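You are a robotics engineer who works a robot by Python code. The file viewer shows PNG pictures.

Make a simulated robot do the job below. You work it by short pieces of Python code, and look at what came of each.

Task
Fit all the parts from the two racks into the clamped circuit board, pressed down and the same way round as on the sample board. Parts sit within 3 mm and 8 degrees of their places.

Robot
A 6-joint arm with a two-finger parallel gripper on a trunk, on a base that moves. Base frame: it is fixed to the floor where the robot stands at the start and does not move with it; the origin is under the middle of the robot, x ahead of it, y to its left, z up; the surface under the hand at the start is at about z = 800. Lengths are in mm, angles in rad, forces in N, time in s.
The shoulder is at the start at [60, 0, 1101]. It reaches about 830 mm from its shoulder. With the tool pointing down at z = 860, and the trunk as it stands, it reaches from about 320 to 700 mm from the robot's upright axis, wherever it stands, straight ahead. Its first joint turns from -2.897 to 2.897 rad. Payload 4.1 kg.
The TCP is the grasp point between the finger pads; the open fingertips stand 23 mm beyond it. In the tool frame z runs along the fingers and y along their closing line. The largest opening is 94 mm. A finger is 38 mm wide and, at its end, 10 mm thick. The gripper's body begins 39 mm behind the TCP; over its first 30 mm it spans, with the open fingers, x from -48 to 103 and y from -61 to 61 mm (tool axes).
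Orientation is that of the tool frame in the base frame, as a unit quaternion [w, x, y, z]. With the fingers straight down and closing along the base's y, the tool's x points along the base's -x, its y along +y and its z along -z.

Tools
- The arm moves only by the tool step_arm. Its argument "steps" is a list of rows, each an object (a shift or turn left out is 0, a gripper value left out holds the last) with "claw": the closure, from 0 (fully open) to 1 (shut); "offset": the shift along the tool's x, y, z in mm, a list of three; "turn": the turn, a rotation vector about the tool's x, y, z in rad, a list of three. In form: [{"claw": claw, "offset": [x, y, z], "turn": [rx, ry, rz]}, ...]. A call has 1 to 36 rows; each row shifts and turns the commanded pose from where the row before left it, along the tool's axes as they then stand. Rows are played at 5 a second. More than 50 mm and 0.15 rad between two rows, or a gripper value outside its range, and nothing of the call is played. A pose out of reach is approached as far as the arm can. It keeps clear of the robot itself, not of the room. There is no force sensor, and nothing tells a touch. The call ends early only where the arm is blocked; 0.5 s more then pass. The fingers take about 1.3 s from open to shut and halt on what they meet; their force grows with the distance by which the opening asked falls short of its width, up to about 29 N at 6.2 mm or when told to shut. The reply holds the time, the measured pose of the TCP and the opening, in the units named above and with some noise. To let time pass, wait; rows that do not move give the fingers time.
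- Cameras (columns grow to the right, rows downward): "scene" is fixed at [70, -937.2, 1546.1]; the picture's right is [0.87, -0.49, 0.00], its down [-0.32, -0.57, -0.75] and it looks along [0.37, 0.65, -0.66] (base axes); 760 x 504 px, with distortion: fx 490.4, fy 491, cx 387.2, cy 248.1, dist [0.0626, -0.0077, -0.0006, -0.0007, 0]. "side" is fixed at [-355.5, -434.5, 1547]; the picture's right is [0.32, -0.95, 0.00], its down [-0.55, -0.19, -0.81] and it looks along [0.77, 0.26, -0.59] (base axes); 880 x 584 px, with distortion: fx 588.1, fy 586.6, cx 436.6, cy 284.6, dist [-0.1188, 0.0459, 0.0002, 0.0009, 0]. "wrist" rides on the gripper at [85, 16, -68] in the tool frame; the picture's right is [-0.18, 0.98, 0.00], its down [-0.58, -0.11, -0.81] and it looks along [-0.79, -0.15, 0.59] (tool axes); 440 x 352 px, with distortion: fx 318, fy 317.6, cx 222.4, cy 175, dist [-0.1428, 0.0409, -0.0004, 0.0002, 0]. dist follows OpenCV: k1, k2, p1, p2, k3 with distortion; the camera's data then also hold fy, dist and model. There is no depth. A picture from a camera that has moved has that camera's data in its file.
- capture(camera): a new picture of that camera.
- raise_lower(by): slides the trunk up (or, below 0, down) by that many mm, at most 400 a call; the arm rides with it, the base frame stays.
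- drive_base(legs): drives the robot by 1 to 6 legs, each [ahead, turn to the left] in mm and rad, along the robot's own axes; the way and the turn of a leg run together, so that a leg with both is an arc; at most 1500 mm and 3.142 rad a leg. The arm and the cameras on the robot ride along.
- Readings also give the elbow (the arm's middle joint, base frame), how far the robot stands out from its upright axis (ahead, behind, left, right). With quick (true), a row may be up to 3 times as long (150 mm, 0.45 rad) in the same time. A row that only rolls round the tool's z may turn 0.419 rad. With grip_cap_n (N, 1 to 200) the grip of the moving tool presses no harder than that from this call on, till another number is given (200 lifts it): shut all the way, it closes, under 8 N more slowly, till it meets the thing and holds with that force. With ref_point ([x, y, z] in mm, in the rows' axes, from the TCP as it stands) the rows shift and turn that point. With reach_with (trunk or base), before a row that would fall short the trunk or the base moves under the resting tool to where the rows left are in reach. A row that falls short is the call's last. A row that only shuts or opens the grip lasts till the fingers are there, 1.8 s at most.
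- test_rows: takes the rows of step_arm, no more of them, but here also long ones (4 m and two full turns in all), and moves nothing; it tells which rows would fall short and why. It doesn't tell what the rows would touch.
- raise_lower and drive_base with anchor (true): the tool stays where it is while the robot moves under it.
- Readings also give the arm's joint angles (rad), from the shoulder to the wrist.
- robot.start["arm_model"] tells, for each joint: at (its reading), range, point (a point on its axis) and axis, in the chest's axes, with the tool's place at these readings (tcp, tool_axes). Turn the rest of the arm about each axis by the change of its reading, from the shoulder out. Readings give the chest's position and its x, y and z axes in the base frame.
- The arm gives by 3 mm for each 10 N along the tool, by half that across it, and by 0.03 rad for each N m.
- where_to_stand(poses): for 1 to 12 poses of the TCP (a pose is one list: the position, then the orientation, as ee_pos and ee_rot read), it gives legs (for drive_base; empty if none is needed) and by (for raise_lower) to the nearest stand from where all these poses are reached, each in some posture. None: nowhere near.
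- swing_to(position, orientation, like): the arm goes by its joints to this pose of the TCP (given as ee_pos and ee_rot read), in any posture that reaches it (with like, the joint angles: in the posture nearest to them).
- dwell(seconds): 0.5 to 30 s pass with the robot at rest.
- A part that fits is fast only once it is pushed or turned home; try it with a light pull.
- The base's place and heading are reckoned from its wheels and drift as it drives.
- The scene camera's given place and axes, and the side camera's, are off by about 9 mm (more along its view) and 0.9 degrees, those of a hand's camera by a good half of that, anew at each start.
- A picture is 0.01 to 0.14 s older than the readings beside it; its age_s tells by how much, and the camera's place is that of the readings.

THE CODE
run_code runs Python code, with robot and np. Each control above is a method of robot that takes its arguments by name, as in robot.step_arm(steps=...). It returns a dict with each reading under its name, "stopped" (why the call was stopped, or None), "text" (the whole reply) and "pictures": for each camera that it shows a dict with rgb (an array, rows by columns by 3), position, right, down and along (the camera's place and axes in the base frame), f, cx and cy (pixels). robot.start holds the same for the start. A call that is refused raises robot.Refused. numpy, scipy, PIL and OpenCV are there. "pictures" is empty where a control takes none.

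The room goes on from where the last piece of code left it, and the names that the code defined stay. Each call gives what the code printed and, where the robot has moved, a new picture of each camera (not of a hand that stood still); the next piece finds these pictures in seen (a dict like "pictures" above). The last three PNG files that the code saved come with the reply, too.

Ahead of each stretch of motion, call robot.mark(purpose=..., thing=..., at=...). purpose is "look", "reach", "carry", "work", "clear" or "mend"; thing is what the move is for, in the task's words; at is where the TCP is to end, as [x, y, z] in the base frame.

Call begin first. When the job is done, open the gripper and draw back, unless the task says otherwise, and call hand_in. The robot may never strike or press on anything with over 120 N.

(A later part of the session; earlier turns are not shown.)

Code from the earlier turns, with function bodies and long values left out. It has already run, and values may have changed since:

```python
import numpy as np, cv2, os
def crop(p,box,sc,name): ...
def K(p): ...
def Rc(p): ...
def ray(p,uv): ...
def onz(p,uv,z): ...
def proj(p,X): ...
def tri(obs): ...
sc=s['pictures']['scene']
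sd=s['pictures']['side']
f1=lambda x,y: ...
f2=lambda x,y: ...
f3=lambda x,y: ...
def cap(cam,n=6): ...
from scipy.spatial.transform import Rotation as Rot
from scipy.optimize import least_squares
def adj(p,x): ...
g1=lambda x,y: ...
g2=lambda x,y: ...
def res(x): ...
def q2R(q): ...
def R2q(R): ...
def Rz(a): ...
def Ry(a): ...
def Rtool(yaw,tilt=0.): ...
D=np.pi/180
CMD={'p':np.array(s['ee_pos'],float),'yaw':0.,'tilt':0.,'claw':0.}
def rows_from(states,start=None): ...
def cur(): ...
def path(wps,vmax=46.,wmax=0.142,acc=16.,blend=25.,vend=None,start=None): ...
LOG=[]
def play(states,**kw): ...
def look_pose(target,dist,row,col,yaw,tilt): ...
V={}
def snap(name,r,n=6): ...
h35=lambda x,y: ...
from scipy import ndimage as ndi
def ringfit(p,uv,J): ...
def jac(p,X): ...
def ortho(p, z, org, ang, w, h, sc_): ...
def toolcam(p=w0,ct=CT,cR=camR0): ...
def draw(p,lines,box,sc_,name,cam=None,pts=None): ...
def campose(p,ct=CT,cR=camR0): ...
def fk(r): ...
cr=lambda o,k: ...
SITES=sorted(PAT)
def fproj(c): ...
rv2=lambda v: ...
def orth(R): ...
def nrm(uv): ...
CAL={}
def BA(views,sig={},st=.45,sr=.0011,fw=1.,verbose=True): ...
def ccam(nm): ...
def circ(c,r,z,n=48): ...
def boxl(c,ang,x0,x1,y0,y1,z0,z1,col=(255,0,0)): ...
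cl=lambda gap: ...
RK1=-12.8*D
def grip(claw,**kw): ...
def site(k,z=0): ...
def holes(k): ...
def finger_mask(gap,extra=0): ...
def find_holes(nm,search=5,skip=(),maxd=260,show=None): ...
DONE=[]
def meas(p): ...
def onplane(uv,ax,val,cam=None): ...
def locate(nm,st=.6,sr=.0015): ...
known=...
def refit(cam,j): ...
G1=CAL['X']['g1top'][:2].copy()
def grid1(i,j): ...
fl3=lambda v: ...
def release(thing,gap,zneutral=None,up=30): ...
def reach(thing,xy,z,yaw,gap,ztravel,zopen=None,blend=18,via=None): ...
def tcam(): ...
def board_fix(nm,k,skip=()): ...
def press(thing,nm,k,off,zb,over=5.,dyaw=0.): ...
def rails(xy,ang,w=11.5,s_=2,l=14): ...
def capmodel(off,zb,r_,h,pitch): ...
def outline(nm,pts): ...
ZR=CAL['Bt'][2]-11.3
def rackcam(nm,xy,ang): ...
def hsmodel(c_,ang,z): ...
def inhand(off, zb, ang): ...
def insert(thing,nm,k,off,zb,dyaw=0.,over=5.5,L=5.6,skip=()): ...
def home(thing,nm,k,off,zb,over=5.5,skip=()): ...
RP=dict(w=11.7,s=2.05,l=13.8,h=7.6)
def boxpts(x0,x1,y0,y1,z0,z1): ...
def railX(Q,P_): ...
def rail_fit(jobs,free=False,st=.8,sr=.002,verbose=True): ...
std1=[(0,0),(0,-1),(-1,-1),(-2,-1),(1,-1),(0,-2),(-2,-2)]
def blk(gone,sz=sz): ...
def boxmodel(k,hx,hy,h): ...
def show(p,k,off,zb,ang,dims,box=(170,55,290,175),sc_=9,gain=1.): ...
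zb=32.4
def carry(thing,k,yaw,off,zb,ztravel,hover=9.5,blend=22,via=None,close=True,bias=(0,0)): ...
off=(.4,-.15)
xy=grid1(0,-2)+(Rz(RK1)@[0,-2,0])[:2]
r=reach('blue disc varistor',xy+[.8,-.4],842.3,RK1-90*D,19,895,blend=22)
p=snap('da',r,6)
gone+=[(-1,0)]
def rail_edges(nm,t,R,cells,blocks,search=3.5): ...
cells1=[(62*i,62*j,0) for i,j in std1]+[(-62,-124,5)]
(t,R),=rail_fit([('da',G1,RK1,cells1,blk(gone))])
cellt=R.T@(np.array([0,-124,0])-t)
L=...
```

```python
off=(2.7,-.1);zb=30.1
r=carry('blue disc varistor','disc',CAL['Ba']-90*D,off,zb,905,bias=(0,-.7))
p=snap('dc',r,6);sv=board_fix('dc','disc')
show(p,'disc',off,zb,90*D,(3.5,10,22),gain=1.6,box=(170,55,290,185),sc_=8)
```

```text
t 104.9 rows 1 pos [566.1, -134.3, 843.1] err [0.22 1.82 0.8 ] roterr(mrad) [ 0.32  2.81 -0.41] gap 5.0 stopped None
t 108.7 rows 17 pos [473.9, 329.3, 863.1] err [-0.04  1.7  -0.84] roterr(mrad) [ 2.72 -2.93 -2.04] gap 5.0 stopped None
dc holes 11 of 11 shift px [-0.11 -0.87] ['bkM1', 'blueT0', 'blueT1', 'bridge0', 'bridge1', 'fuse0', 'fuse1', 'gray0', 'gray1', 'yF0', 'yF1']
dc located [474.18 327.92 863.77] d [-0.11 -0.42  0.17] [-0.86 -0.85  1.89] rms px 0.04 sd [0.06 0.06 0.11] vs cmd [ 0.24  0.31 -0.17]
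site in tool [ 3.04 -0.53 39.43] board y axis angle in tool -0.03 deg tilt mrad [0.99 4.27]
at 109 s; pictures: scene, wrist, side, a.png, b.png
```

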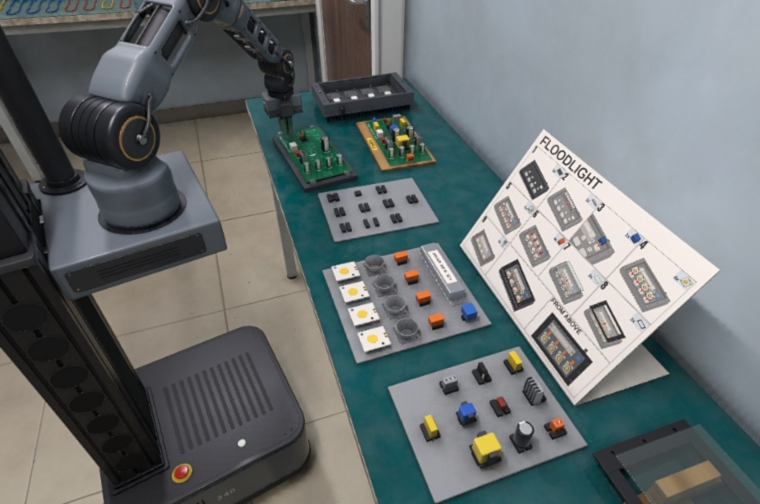

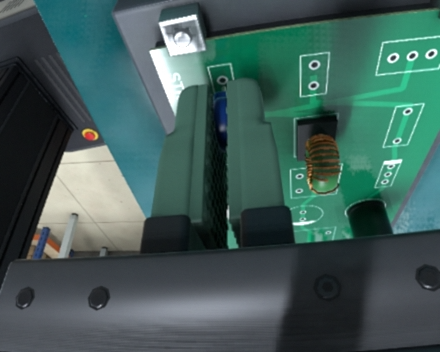

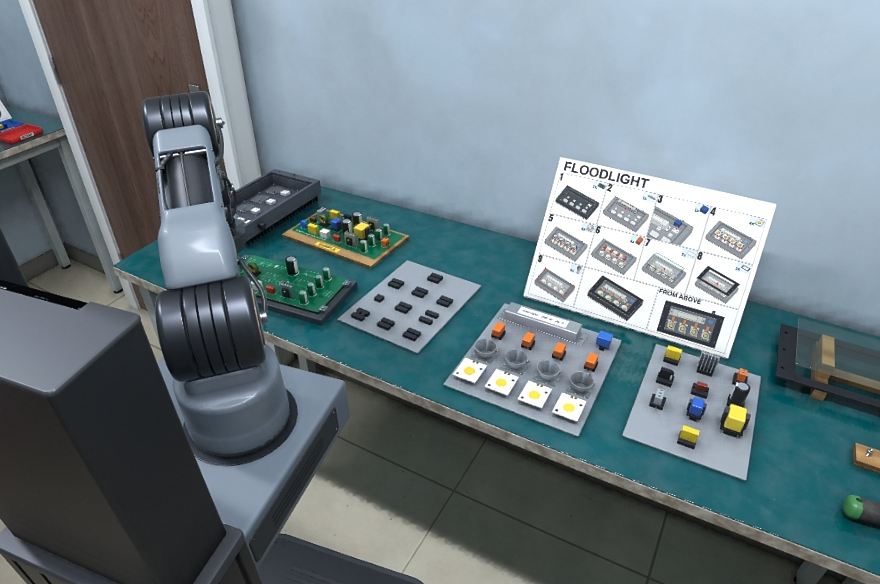

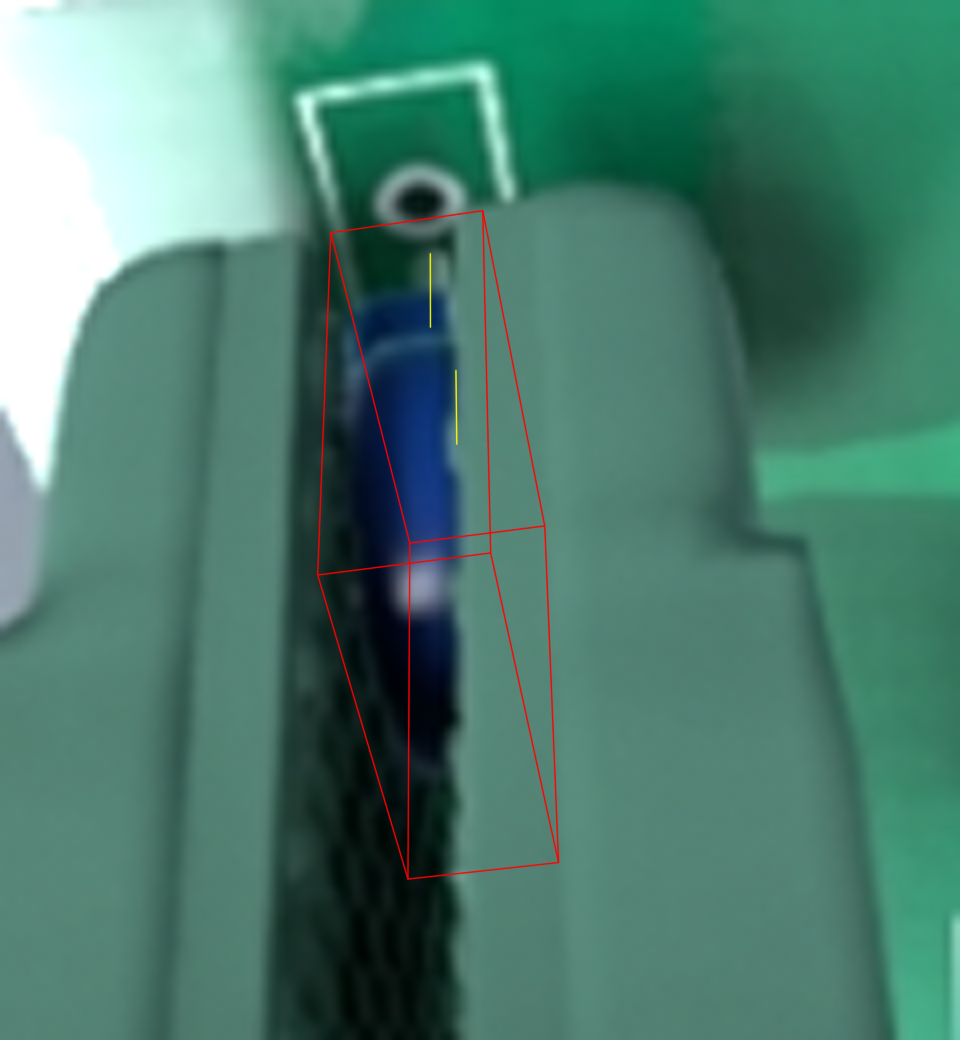

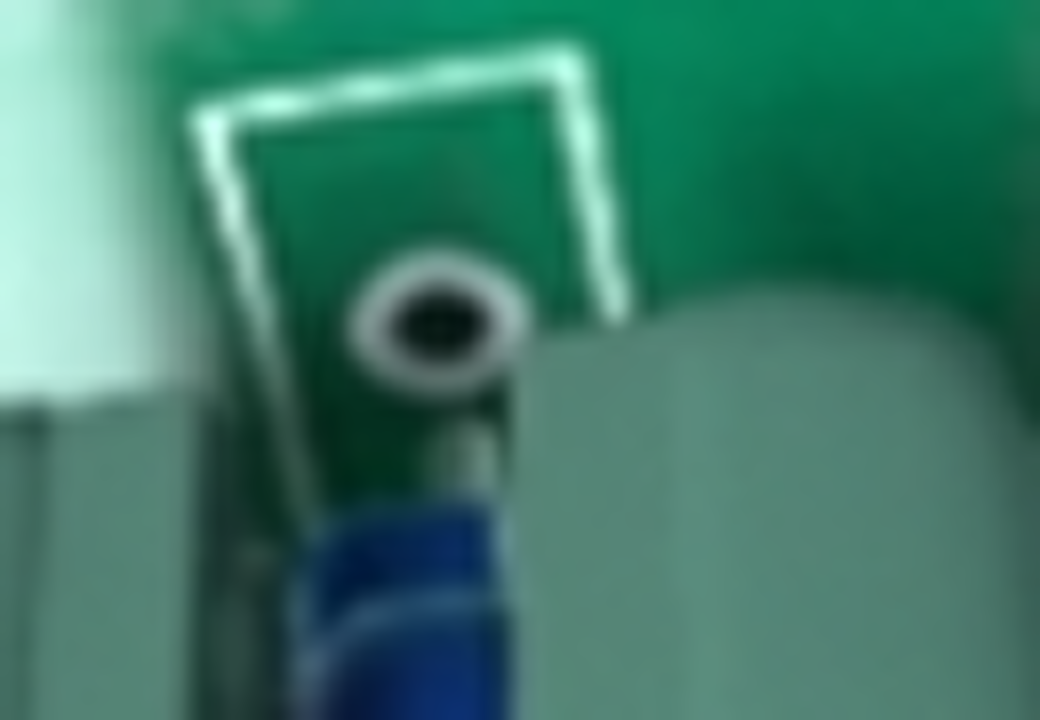

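```python
off=(2.75,0)
p,sv=insert('blue disc varistor','dc','disc',off,zb)
show(p,'disc',off,zb,90*D,(3.5,10,22),gain=1.6,box=(170,55,290,185),sc_=6)
```

```text
correction [-0.47  0.33 -9.33]
t 109.7 rows 3 pos [473.4, 328.3, 855.9] err [-0.07  0.36 -1.1 ] roterr(mrad) [-0.1  -2.83 -2.04] gap 5.0 stopped None
dc1 holes 9 of 9 shift px [ 0.57 -0.05] ['bkM1', 'blueT0', 'blueT1', 'fuse0', 'fuse1', 'gray0', 'gray1', 'yF0', 'yF1']
dc1 located [473.42 328.31 856.45] d [-0.19 -0.28 -0.3 ] [-0.67 -0.78  1.33] rms px 0.04 sd [0.05 0.06 0.11] vs cmd [-0.05  0.37 -0.55]
site in tool [ 2.73  0.3  32.12] board y axis angle in tool -0.05 deg tilt mrad [0.57 3.95]
height over seat 2.02 offset [-0.02  0.3 ]
t 110.2 rows 2 pos [473.0, 328.2, 853.0] err [-0.47  0.26  3.9 ] roterr(mrad) [ 2.62 -5.75 -2.04] gap 5.0 stopped None
dc2 holes 10 of 10 shift px [-1.55  0.52] ['bkM1', 'blueT0', 'blueT1', 'bridge0', 'fuse0', 'fuse1', 'gray0', 'gray1', 'yF0', 'yF1']
dc2 located [473.73 328.3  854.26] d [0.55 0.51 0.17] [-1.75 -0.25  1.  ] rms px 0.04 sd [0.05 0.06 0.1 ] vs cmd [0.26 0.36 5.15]
site in tool [ 2.68 -0.05 29.92] board y axis angle in tool -0.07 deg tilt mrad [1.66 5.55]
height over seat -0.18 offset [-0.07 -0.05]
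at 110 s; pictures: scene, wrist, side, a.png, b.png
```

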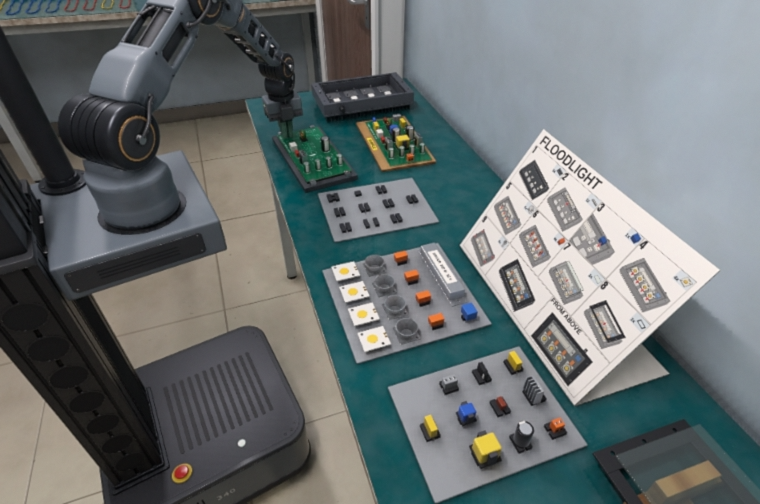

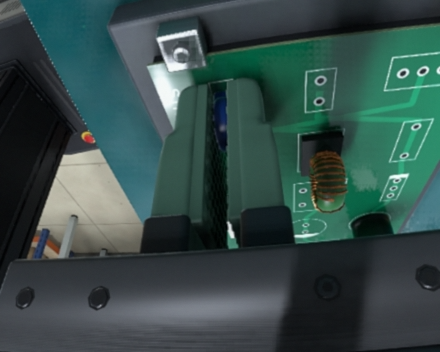

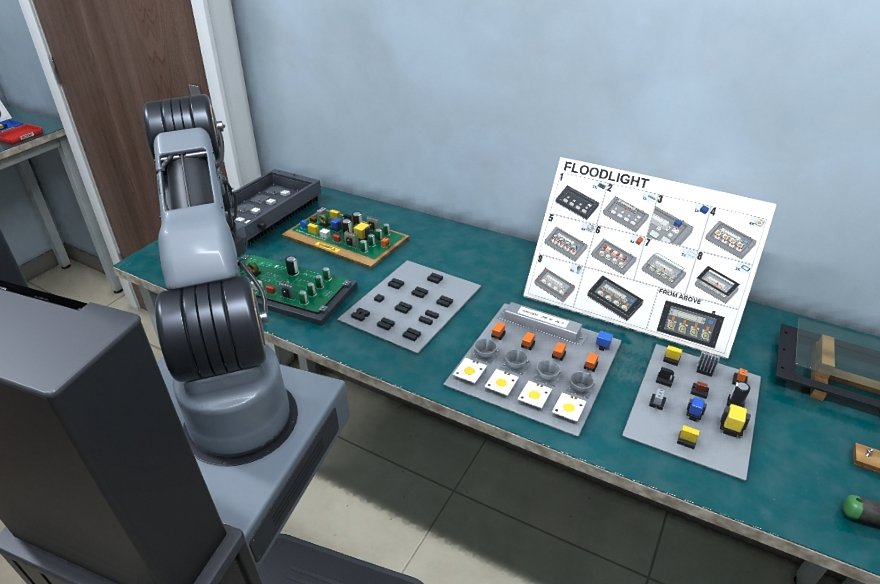

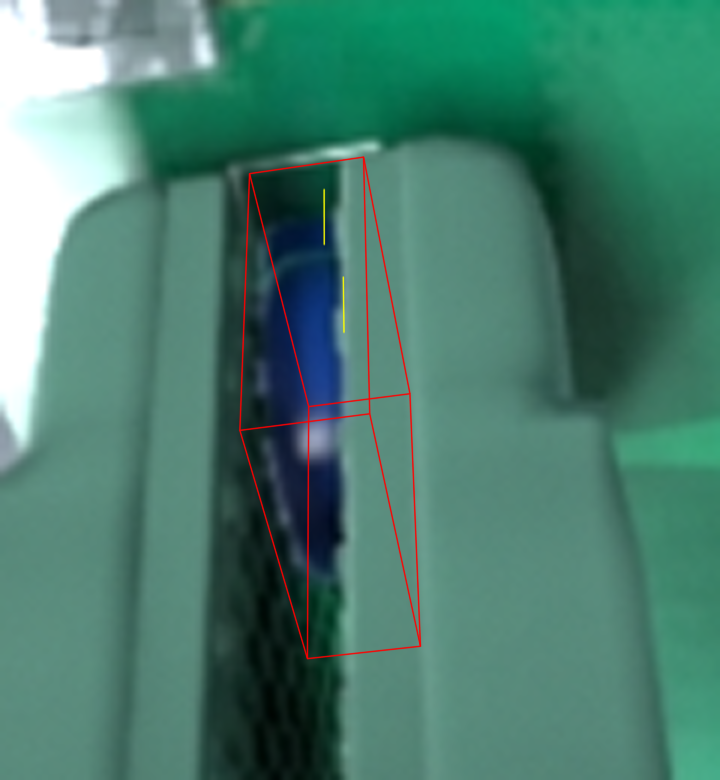

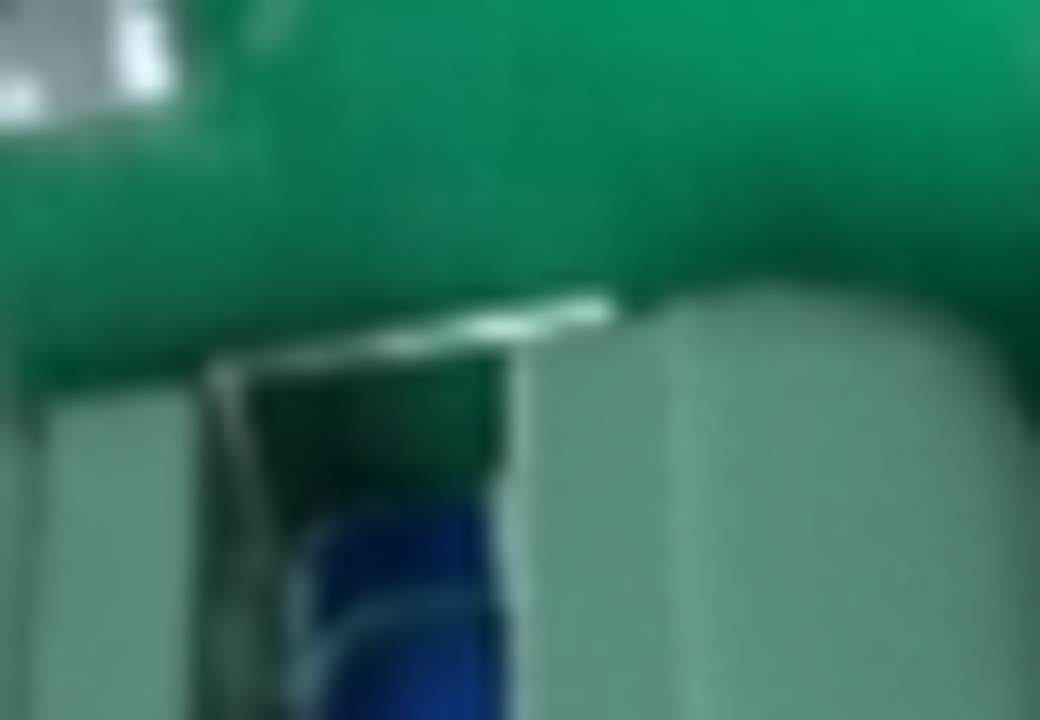

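```python
ZP=ZR-8
Rr=Rz(RK1)
ties=[('r1b',ZP,f1(447,908),f2(937,815)),('r1c',ZP,f1(1074,790),f2(1256,479)),('r2a',ZP,g1(48,345),g2(87,735)),('r2b',ZP,g1(333,1040),g2(953,1050)),('r2c',ZP,g1(1246,688),g2(1057,326)),('r2d',ZP,g1(835,97),g2(324,98)),
('bkB',ZR+36,g1(875,596),g2(930,396)),('yelT',None,g1(646,681),g2(896,578)),('blueT',None,g1(529,468),g2(615,506)),('y1',None,g1(306,558),g2(567,695)),('y2',None,g1(813,165),g2(456,133)),('orange',None,g1(1069,552),g2(933,290)),('gray',None,g1(420,297),g2(352,444)),('fuse',None,g1(733,428),g2(648,372))]
def res(x):
    a=adj(sc,x[:6]);b=adj(sd,x[6:12]);r=[]
    for k in known: r+=list((proj(b,k[0])[0]-k[1])/.5)+list((proj(a,k[0])[0]-k[2])/.5)
    for i,(n,z,u1,u2) in enumerate(ties):
        X=x[12+3*i:15+3*i];r+=list((proj(a,X)[0]-u1)/.4)+list((proj(b,X)[0]-u2)/.4)
        if z:r.append((X[2]-z)/.4)
    return np.r_[r,x[:3]/6,x[3:6]/.012,x[6:9]/6,x[9:12]/.012]
o=least_squares(res,np.r_[np.zeros(12),np.concatenate([onz(sc,p_[2],ZP)[0] for p_ in ties])],x_scale='jac');print(o.cost,o.x[:12])
T2={p_[0]:o.x[12+3*i:15+3*i] for i,p_ in enumerate(ties)};scA=adj(sc,o.x[:6]);sdA=adj(sd,o.x[6:12])
for k,v in T2.items():print(k,v,v[2]-ZR)
for a,b in(('r2a','r2d'),('r2b','r2c')):print(np.arctan2(*(T2[b]-T2[a])[1::-1])/D,np.linalg.norm(T2[b]-T2[a]))
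C2={'gray':(0,0),'bridge':(1,0),'y2':(2,0),'y1':(-1,-1),'blueT':(0,-1),'fuse':(1,-1),'hsB':(2,-1),'yelT':(0,-2),'bkB':(1,-2),'orange':(2,-2)}
ks=[k for k in C2 if k in T2]
o2=least_squares(lambda x:np.ravel([x[:2]+(Rz(x[2])@[62*C2[k][0],62*C2[k][1],0])[:2]-T2[k][:2] for k in ks]),[406,-577,-.17]);G2=o2.x[:2].copy();RK2=o2.x[2];print(G2,RK2/D,o2.fun)
def grid2(k): return G2+(Rz(RK2)@[62*C2[k][0],62*C2[k][1],0])[:2]
print({k:grid2(k) for k in C2});print({k:site(k)[:2] for k in SITES if k not in DONE})
poses=[]
for xy,z,yw in[(grid2('orange'),840,RK2-90*D),(grid2('orange'),900,RK2-90*D),(grid2('y1'),840,RK2-90*D),(site('gray')[:2],850,-94*D),(site('gray')[:2],905,-94*D),(site('orange')[:2],850,86*D)]:
    poses.append([float(v) for v in np.r_[xy,z,R2q(Rtool(yw))]])
w=robot.where_to_stand(poses=poses);print(w['text'])
print('table edge',onz(scA,[(246,100),(300,270),(375,500)],ZP-3))
print('sheet',onz(scA,[(461,245),(575,405)],ZP-3),tri([(scA,(543,129)),(sdA,(560,156))])[0],tri([(scA,(719,270)),(sdA,(776,203))])[0])
print('chest corners',tri([(scA,(227,238)),(sdA,(346,380))]),tri([(scA,(226,252)),(sdA,(348,420))]))
print('base',onz(scA,[(305,415),(255,328)],230),onz(scA,[(309,462)],40))
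```

```text
24.25016126664152 [  9.12  15.72  -7.64  -0.01   0.    -0.01 -10.67  -2.7   10.74   0.01   0.    -0.  ]
r1b [ 401.74 -132.6   805.07] -7.99071302280106
r1c [ 649.5  -190.67  804.96] -8.10535286079903
r2a [ 317.39 -519.74  805.08] -7.9779332083862755
r2b [ 282.78 -711.89  805.14] -7.926419301475221
r2c [ 533.51 -757.11  805.05] -8.011670889622906
r2d [ 568.34 -565.06  805.01] -8.049605722298452
bkB [ 445.29 -705.67  848.97] 35.9045504018095
yelT [ 383.58 -694.07  845.77] 32.70533141080182
blueT [ 396.56 -632.08  838.12] 25.063058659717967
y1 [ 334.13 -621.8   834.88] 21.8170281529043
y2 [ 527.28 -594.45  834.55] 21.490478022932166
orange [ 505.96 -715.7   831.33] 18.26947976242957
gray [ 406.16 -571.98  830.33] 17.272519021375274
fuse [ 457.1  -644.4   827.01] 13.950306802453383
-10.236521858629395 255.0111251360414
-10.224728193853911 254.76950728393427
[ 406.4  -571.95] -10.338416184428846 [ 0.24  0.03  1.11  0.25  0.16 -0.01 -1.28 -0.86 -0.83  0.33  0.57  0.13 -0.15  0.61  0.18 -0.48]
{'gray': array([ 406.4 , -571.95]), 'bridge': array([ 467.4 , -583.07]), 'y2': array([ 528.39, -594.2 ]), 'y1': array([ 334.28, -621.81]), 'blueT': array([ 395.28, -632.94]), 'fuse': array([ 456.27, -644.07]), 'hsB': array([ 517.26, -655.19]), 'yelT': array([ 384.15, -693.93]), 'bkB': array([ 445.14, -705.06]), 'orange': array([ 506.14, -716.19])}
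{'bkM': array([499.85, 214.92]), 'blueT': array([508.58, 253.4 ]), 'bridge': array([550.44, 250.39]), 'disc': array([474.04, 331.01]), 'fuse': array([509.89, 328.46]), 'gray': array([548.06, 329.74]), 'hsB': array([544.67, 168.62]), 'orange': array([495.72, 100.99]), 'yF': array([551.2 , 289.43]), 'yN': array([467.5 , 295.41]), 'yelT': array([502.77, 171.62])}
legs: [[0.0, -0.644], [375.0, 0.0], [0.0, 0.644]]
by: 0.0
table edge [[ 460.71  664.44  802.06]
 [ 299.32 -178.28  802.06]
 [ 212.05 -664.99  802.06]]
sheet [[ 646.77 -285.09  802.06]
 [ 569.51 -699.71  802.06]] [ 790.99 -312.98 1065.68] [ 714.72 -726.66 1065.95]
chest corners (array([ 190.08, -102.09,  902.11]), [array([ 1.6, -7.6]), array([3.1, 9.6])]) (array([ 173.62, -102.19,  850.54]), [array([-0. ,  0.2]), array([-0. , -0.3])])
base [[ 252.72 -163.46  230.  ]
 [ 232.24  215.01  230.  ]] [[ 228.39 -202.83   40.  ]]
at 110 s; pictures: scene, wrist, side
```

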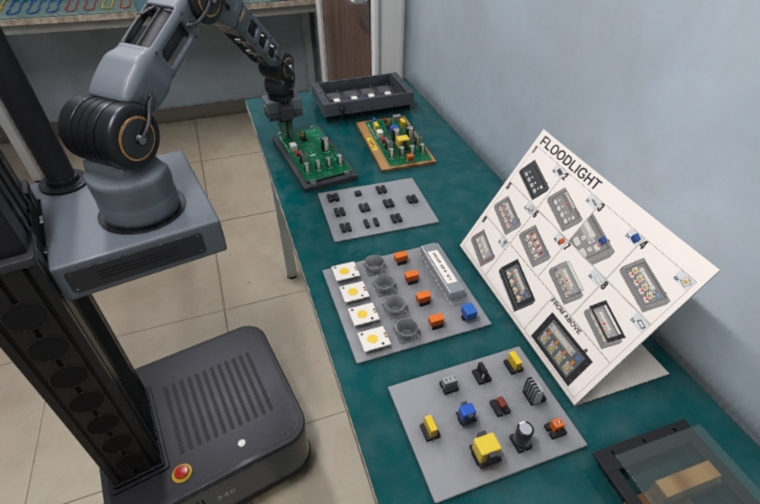

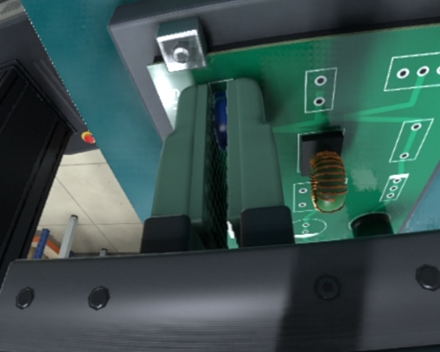

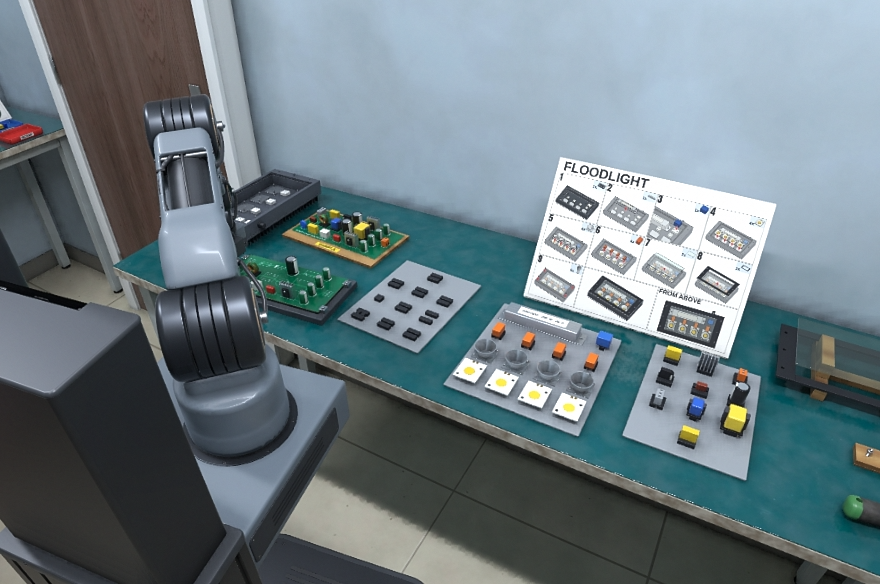

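```python
print(set(l[1]['chest position'][2] for l in LOG))
r=release('blue disc varistor',14,CAL['neutral']-.2);DONE.append('disc')
c_=cur();a=c_.copy();a[2]=900
e=np.r_[352,232,935,-90*D,0,cl(48)]
robot.mark(purpose='clear',thing='blue disc varistor',at=fl3(e))
st=path([a,e],blend=22);k=np.argmax(st[:,2]>880);st[:k+1,5]=c_[5];st[k+1:,5]=cl(48)
r=play(st)
def chestT(r):
    C=np.array(r['chest axes']).T;return np.array(r['chest position']),np.arctan2(C[1,0],C[0,0])
t_old,a_old=chestT(r)
robot.mark(purpose='reach',thing='yellow transformer in the second rack',at=fl3(np.r_[grid2('yelT'),850]))
ang=np.arctan2(-175,146)
r=robot.drive_base(legs=[[0,float(ang)],[float(np.hypot(146,175)),0],[0,float(-10*D-ang)]])
print(r['text'])
t_new,a_new=chestT(r)
CMD['p']=t_new+Rz(a_new-a_old)@(CMD['p']-t_old);CMD['yaw']+=a_new-a_old
print(CMD,np.array(r['ee_pos'])-CMD['p'],1000*Rot.from_matrix(q2R(r['ee_rot'])@Rtool(CMD['yaw']).T).as_rotvec())
p=snap('drv',r,6)
L=[]
for c_ in cells1:L+=rails(grid1(c_[0]/62,c_[1]/62),RK1,w=RP['w']+c_[2],s_=RP['s']+c_[2],l=RP['l'])
draw(ccam('drv'),L,(0,0,440,250),3.5,'a.png')
```

```text
{1099.7, 1099.8, 1100.2, 1100.6, 1100.3, 1101.1, 1100.5, 1102.1, 1100.7, 1100.1, 1100.8, 1101.0, 1100.9}
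t 111.2 rows 2 pos [472.4, 328.1, 855.3] err [-1.07  0.16  0.9 ] roterr(mrad) [ 2.72 -2.93 -2.04] gap 13.9 stopped None
t 113.1 rows 7 pos [351.3, 234.0, 935.0] err [-0.7  2.   0. ] roterr(mrad) [-1.41 -1.41 -4.24] gap 47.7 stopped None
t: 119.2
ee_pos: [525.6, 5.7, 935.5]
ee_rot: [0.002, 0.76, 0.65, 0.0]
finger_gap: 47.7
joint angles: [-0.679, 0.407, 0.0, 2.149, -0.003, 0.585, 2.258]
elbow: [340.6, -104.6, 1373.3]
trunk travel left (down, up): [-531.0, 59.0]
robot x, y, heading: [145.9, -174.6, -0.143]
stands out: [408.0, 259.0, 350.0, 268.0]
chest position: [145.9, -173.0, 1100.0]
chest axes: [[0.9891, -0.1476, 0.0], [0.1476, 0.9891, -0.0001], [0.0, 0.0001, 1.0]]
{'p': array([528.48,   3.77, 934.3 ]), 'yaw': np.float64(-1.718929777574693), 'tilt': np.float64(0.0), 'claw': np.float64(0.4893617021276596)} [-2.88  1.93  1.2 ] [-3.03 -2.61 -7.58]
at 119 s; pictures: scene, wrist, side, a.png
```

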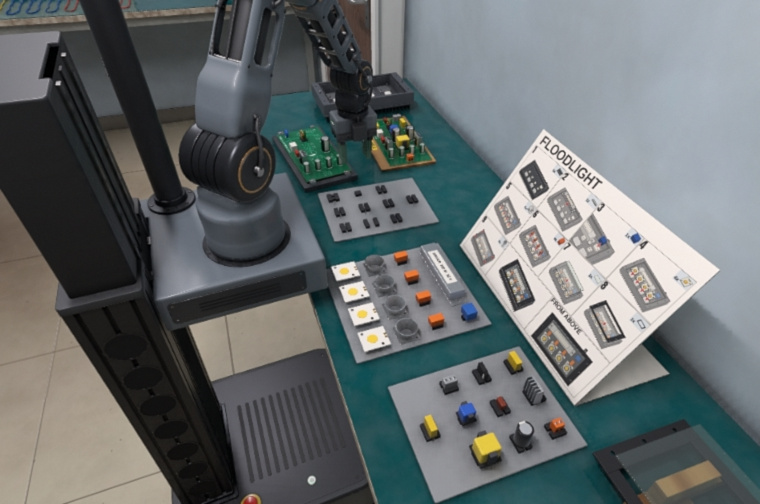

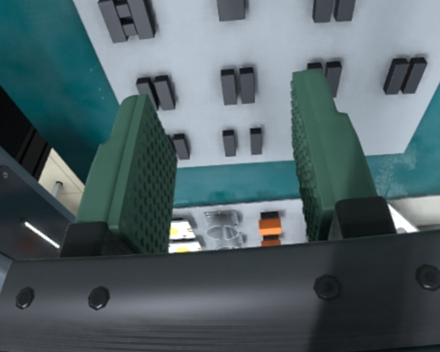

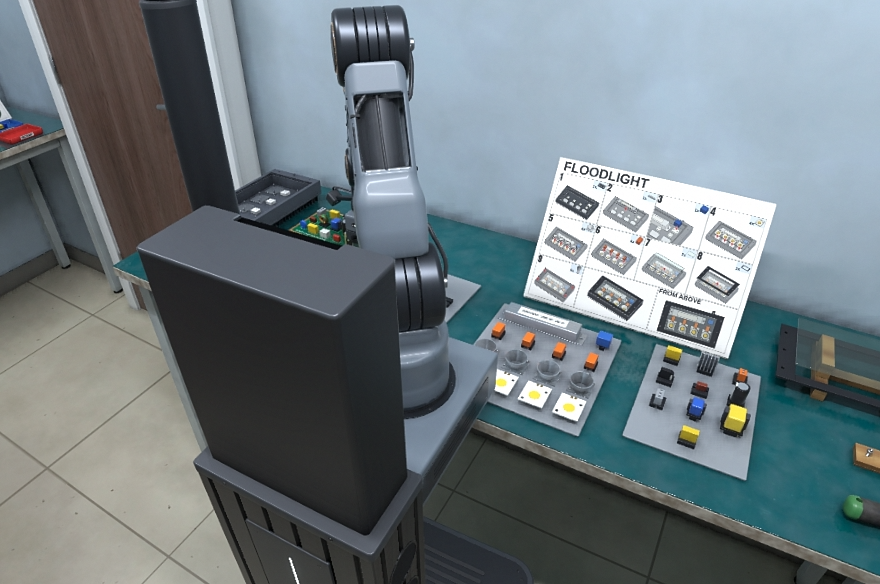

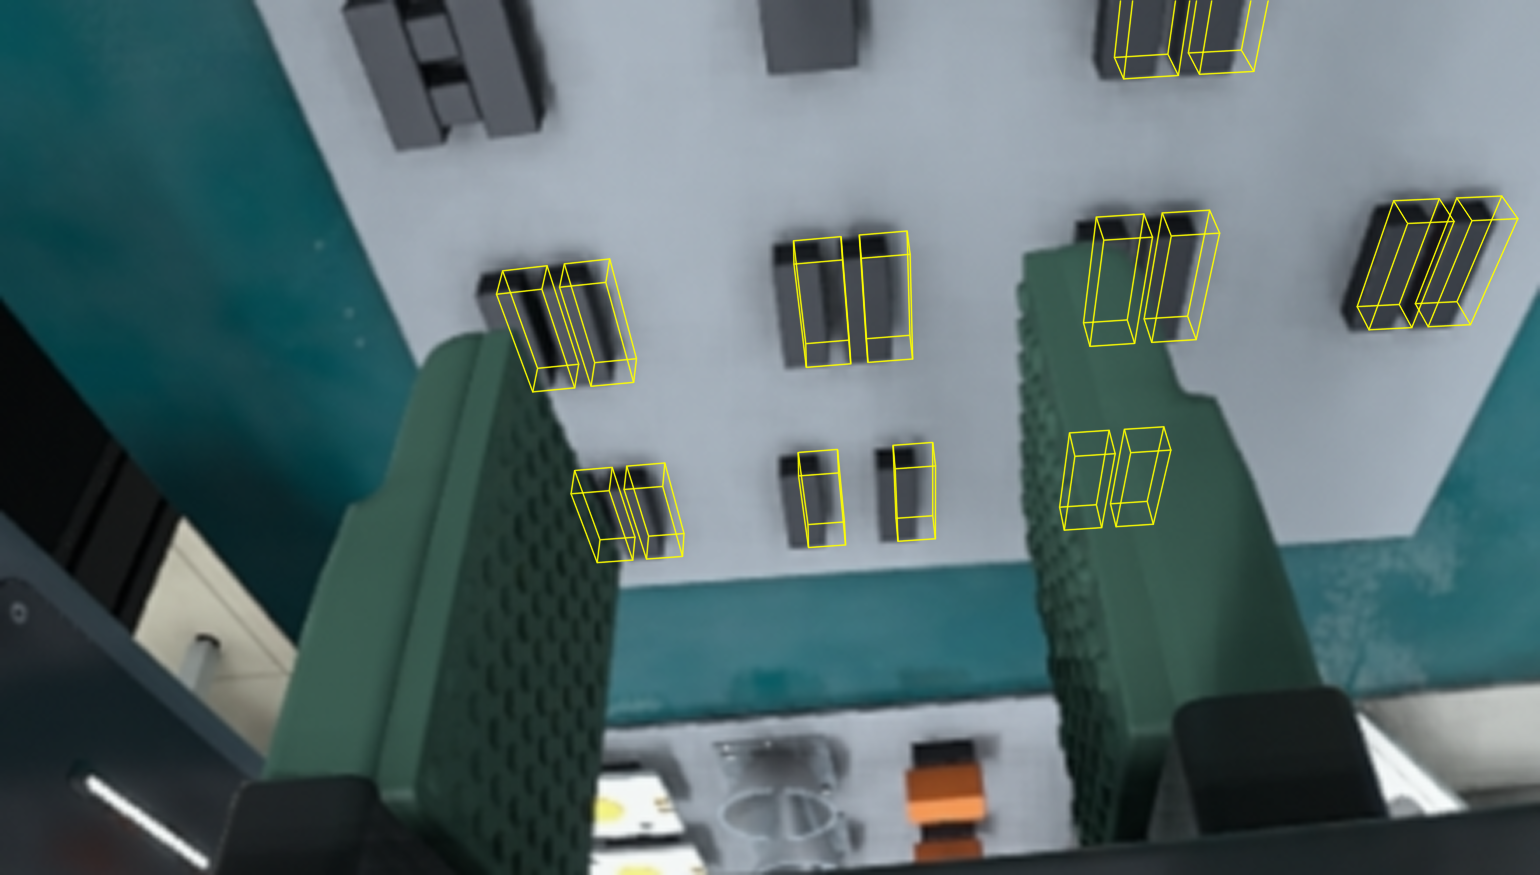

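```python
import copy
SAVE=dict(Bt=CAL['Bt'].copy(),BR=CAL['BR'].copy(),Ba=CAL['Ba'],G1=G1.copy(),RK1=RK1,G2=G2.copy(),RK2=RK2)
t0,R0m=meas(V['drv'])
t=Rz(RK1).T@(t0+[4,0,0]-np.r_[G1,ZR]);R=Rz(RK1).T@R0m
def edgefit(nm,t,R,cells,blocks,far=260,st=(3,3,.8),sr=(.002,.002,.01)):
    x=np.zeros(6)
    for sch in(5,2.5,1.8):
        e=[np.array(a) for a in zip(*rail_edges_far(nm,t+x[:3],rv2(x[3:])@R,cells,blocks,sch,far))]
        def f(d):
            u=fproj(((railX(e[0],RP)-t-d[:3])@(rv2(d[3:])@R)-CAL['ct'])@CAL['cR'].T)
            return np.r_[(((e[1]-u)*e[2]).sum(1)-RP['g'])*e[3]/.45,d[:3]/st,d[3:]/sr]
        o=least_squares(f,x,loss='soft_l1',f_scale=.7,x_scale='jac');x=o.x
    print(nm,'n',len(e[0]),'d',x[:3],x[3:]*1000,'sd',np.sqrt(np.diag(np.linalg.inv(o.jac.T@o.jac)))*[1,1,1,1e3,1e3,1e3],'rms',np.sqrt(np.mean(o.fun[:-6]**2))*.45)
    return t+x[:3],rv2(x[3:])@R
def rail_edges_far(nm,t,R,cells,blocks,search,far):
    p=V[nm];img=cv2.cvtColor(p['f32'].astype(np.float32),cv2.COLOR_RGB2GRAY)
    pr=lambda X:fproj(((X-t)@R-CAL['ct'])@CAL['cR'].T)
    def vis(X):
        c=((X-t)@R-CAL['ct'])@CAL['cR'].T;return (c[:,2]>20).all() and (np.hypot(c[:,0],c[:,1])/c[:,2]<1.25).all()
    occ=cv2.dilate(finger_mask(p['r']['finger_gap']),np.ones((9,9),np.uint8))
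    for B in blocks:
        if vis(B):
            m=np.zeros_like(occ);cv2.fillConvexPoly(m,cv2.convexHull(np.round(pr(B)).astype(np.int32)),1);occ|=cv2.dilate(m,np.ones((7,7),np.uint8))
    sg=boxpts(0,1,-1,1,-1,0);bx=[]
    for c in cells:
        for side in(-1,1):
            ds=c[2] if len(c)>2 else 0
            Q=np.c_[np.tile([c[0]+side*ds,c[1]],(8,1)),np.full(8,side),sg,np.full(8,c[3] if len(c)>3 else 0),np.tile(c[:2],(8,1))]
            X=railX(Q,RP)
            if vis(X) and np.linalg.norm(X.mean(0)-t)<far: bx.append((Q,X,pr(X)))
    out=[]
    for i,(Q,X,U) in enumerate(bx):
        m=occ.copy()
        for j,b in enumerate(bx):
            if j!=i:
                mm=np.zeros_like(m);cv2.fillConvexPoly(mm,cv2.convexHull(np.round(b[2]).astype(np.int32)),1);m|=cv2.dilate(mm,np.ones((5,5),np.uint8))
        h=cv2.convexHull(U.astype(np.float32),returnPoints=False).ravel()
        for a,b in zip(h,np.roll(h,-1)):
            ln=np.linalg.norm(U[a]-U[b])
            if ln<9: continue
            n=np.array([U[b,1]-U[a,1],U[a,0]-U[b,0]])/ln
            if n@(U[a]-U.mean(0))<0:n=-n
            for f in np.linspace(3/ln,1-3/ln,max(2,int(ln/3))):
                q=Q[a]*(1-f)+Q[b]*f;u=pr(railX(q[None],RP))[0];o=u+n*3.5
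                if not(5<u[0]<434 and 5<u[1]<346) or m[int(round(o[1])),int(round(o[0]))] or occ[int(round(u[1])),int(round(u[0]))]:continue
                ss=np.arange(-search-1,search+1.01,.1);pf=cv2.remap(img,(u[0]+ss*n[0]).astype(np.float32)[None],(u[1]+ss*n[1]).astype(np.float32)[None],cv2.INTER_CUBIC)[0]
                gr=ndi.gaussian_filter1d(pf,5,order=1)[10:-10]*10;k=gr.argmax()
                if gr[k]>9 and 0<k<len(gr)-1: out.append((q,u+n*ss[10+k],n,min(1,gr[k]/25)))
    return out
def railX(Q,P_):
    X=np.c_[Q[:,0]+Q[:,2]*(P_['s']+Q[:,3]*(P_['w']-P_['s'])),Q[:,1]+Q[:,4]*P_['l'],Q[:,5]*P_['h']]
    if Q.shape[1]>6:
        m=Q[:,6]>.5;d=X[m,:2]-Q[m,7:9];X[m,:2]=Q[m,7:9]+np.c_[-d[:,1],d[:,0]]
    return X
t,R=edgefit('drv',t,R,cells1,[])
# rack heading as the earlier views saw it
hd=[]
for nm in('g3a','g4a','g2a','bAa','ra','wa','ta','da'):
    Rm=meas(V[nm])[1];hd.append(Rot.from_matrix(CAL['pose'][nm][1]@Rm.T).as_rotvec()[2]);
    print(nm,meas(V[nm])[0]-CAL['pose'][nm][0],end=';')
print(np.mean(hd))
Rw=Rz(RK1)@R;tw=Rz(RK1)@t+np.r_[G1,ZR]
dth=Rot.from_matrix(R0m@Rw.T).as_rotvec()[2]+np.mean(hd);print('drift',t0-tw,dth*1000)
drift=lambda X:np.r_[t0[:2]+(Rz(dth)@np.r_[np.array(X[:2])-tw[:2],0])[:2]-[0,.5],X[2:]]
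print(drift(CAL['Bt'])-CAL['Bt'],drift(G2)-G2)
```

```text
drv n 154 d [ 0.27 -1.31 -0.8 ] [-0.25 -0.45  4.02] sd [0.24 0.21 0.25 1.53 1.25 1.06] rms 0.3838095449811666
g3a [-0.85  1.04  0.15];g4a [-0.24  1.24 -0.55];g2a [0.29 1.03 0.43];bAa [0.56 0.91 0.58];ra [ 0.35  0.28 -0.04];wa [-0.36  0.46  0.27];ta [-0.04  0.52  0.55];da [0.07 0.91 0.15];0.0013137993782500984
drift [-3.97  1.33  0.8 ] -2.702545882675464
[-3.39  0.9   0.  ] [-5.53  1.17]
at 119 s; pictures: none, as the robot has not moved
```

```python
CAL['Bt']=drift(CAL['Bt']);CAL['BR']=Rz(dth)@CAL['BR'];CAL['Ba']+=dth;G2=drift(G2);G1=drift(G1);RK2+=dth;RK1+=dth
def path2(wps,blends,vmax=46.,wmax=0.142,acc=16.,vend=7.):
    P=[cur()]+[np.array(w,float) for w in wps];dense=[P[0]]
    ln=[np.linalg.norm((b-a)[:3]) for a,b in zip(P,P[1:])]
    for i in range(1,len(P)):
        a,b=P[i-1],P[i];last=dense[-1]
        if i<len(P)-1:
            c=P[i+1];r1,r2=blends[i-1] if np.ndim(blends[i-1]) else (blends[i-1],)*2
            r1=min(r1,np.linalg.norm((b-last)[:3]));r2=min(r2,ln[i]*.75)
            A=b+(a-b)*r1/max(ln[i-1],1e-6);C=b+(c-b)*r2/max(ln[i],1e-6)
            dense+=[last+(A-last)*t for t in np.linspace(0,1,60)[1:]]
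            dense+=[(1-t)**2*A+2*t*(1-t)*b+t*t*C for t in np.linspace(0,1,40)[1:]]
        else: dense+=[last+(b-last)*t for t in np.linspace(0,1,60)[1:]]
    dense=np.array(dense);d=np.diff(dense,axis=0)
    ds=np.maximum(np.linalg.norm(d[:,:3],axis=1),np.hypot(d[:,3],d[:,4])*vmax/wmax)+1e-9
    S=np.r_[0,np.cumsum(ds)];L=S[-1];g=np.linspace(0,L,1500);gm=(g[1:]+g[:-1])/2
    v=np.minimum(vmax,np.minimum(np.sqrt(2*acc*gm)+1,np.sqrt(2*vend*(L-gm))+1))
    T=np.r_[0,np.cumsum(np.diff(g)/v)];n=max(1,int(np.ceil(T[-1])))
    ss=np.interp(np.arange(1,n+1)*T[-1]/n,T,g)
    return np.array([np.interp(ss,S,dense[:,k]) for k in range(6)]).T
c_=cur();e=np.r_[grid2('gray')+(Rz(RK2)@[8,-8,0])[:2],930,RK2-90*D,0,c_[5]]
st=path2([[520,-230,932,-99*D,0,c_[5]],e],[150],vend=12);print(len(st),e)
print(robot.test_rows(steps=rows_from(st))['text'])
r=play(st)
p=snap('R2',r,8)
sz2={'gray':(12,6.5,17),'bridge':(4,12,20),'y2':(5.5,13,21),'y1':(5.5,13,21),'blueT':(13,14,25),'fuse':(4.5,9,14),'hsB':(11,16,32),'yelT':(18,20,33),'bkB':(12.5,12.5,36),'orange':(8,6.5,18)}
L=[]
for k,(a,b,h) in sz2.items():L+=boxl(grid2(k),RK2,-a,a,-b,b,ZR,ZR+h)
draw(ccam('R2'),L,(0,0,440,250),3.5,'a.png');crop(p,(160,0,320,180),8,'b.png')
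```

```text
16 [ 407.28 -580.1   930.     -1.75    0.      0.49]
every row is in reach
t 122.8 rows 16 pos [399.6, -575.3, 933.6] err [-7.68  4.8   3.6 ] roterr(mrad) [ 0.76 -7.17 -8.17] gap 47.7 stopped None
at 123 s; pictures: scene, wrist, side, a.png, b.png
```

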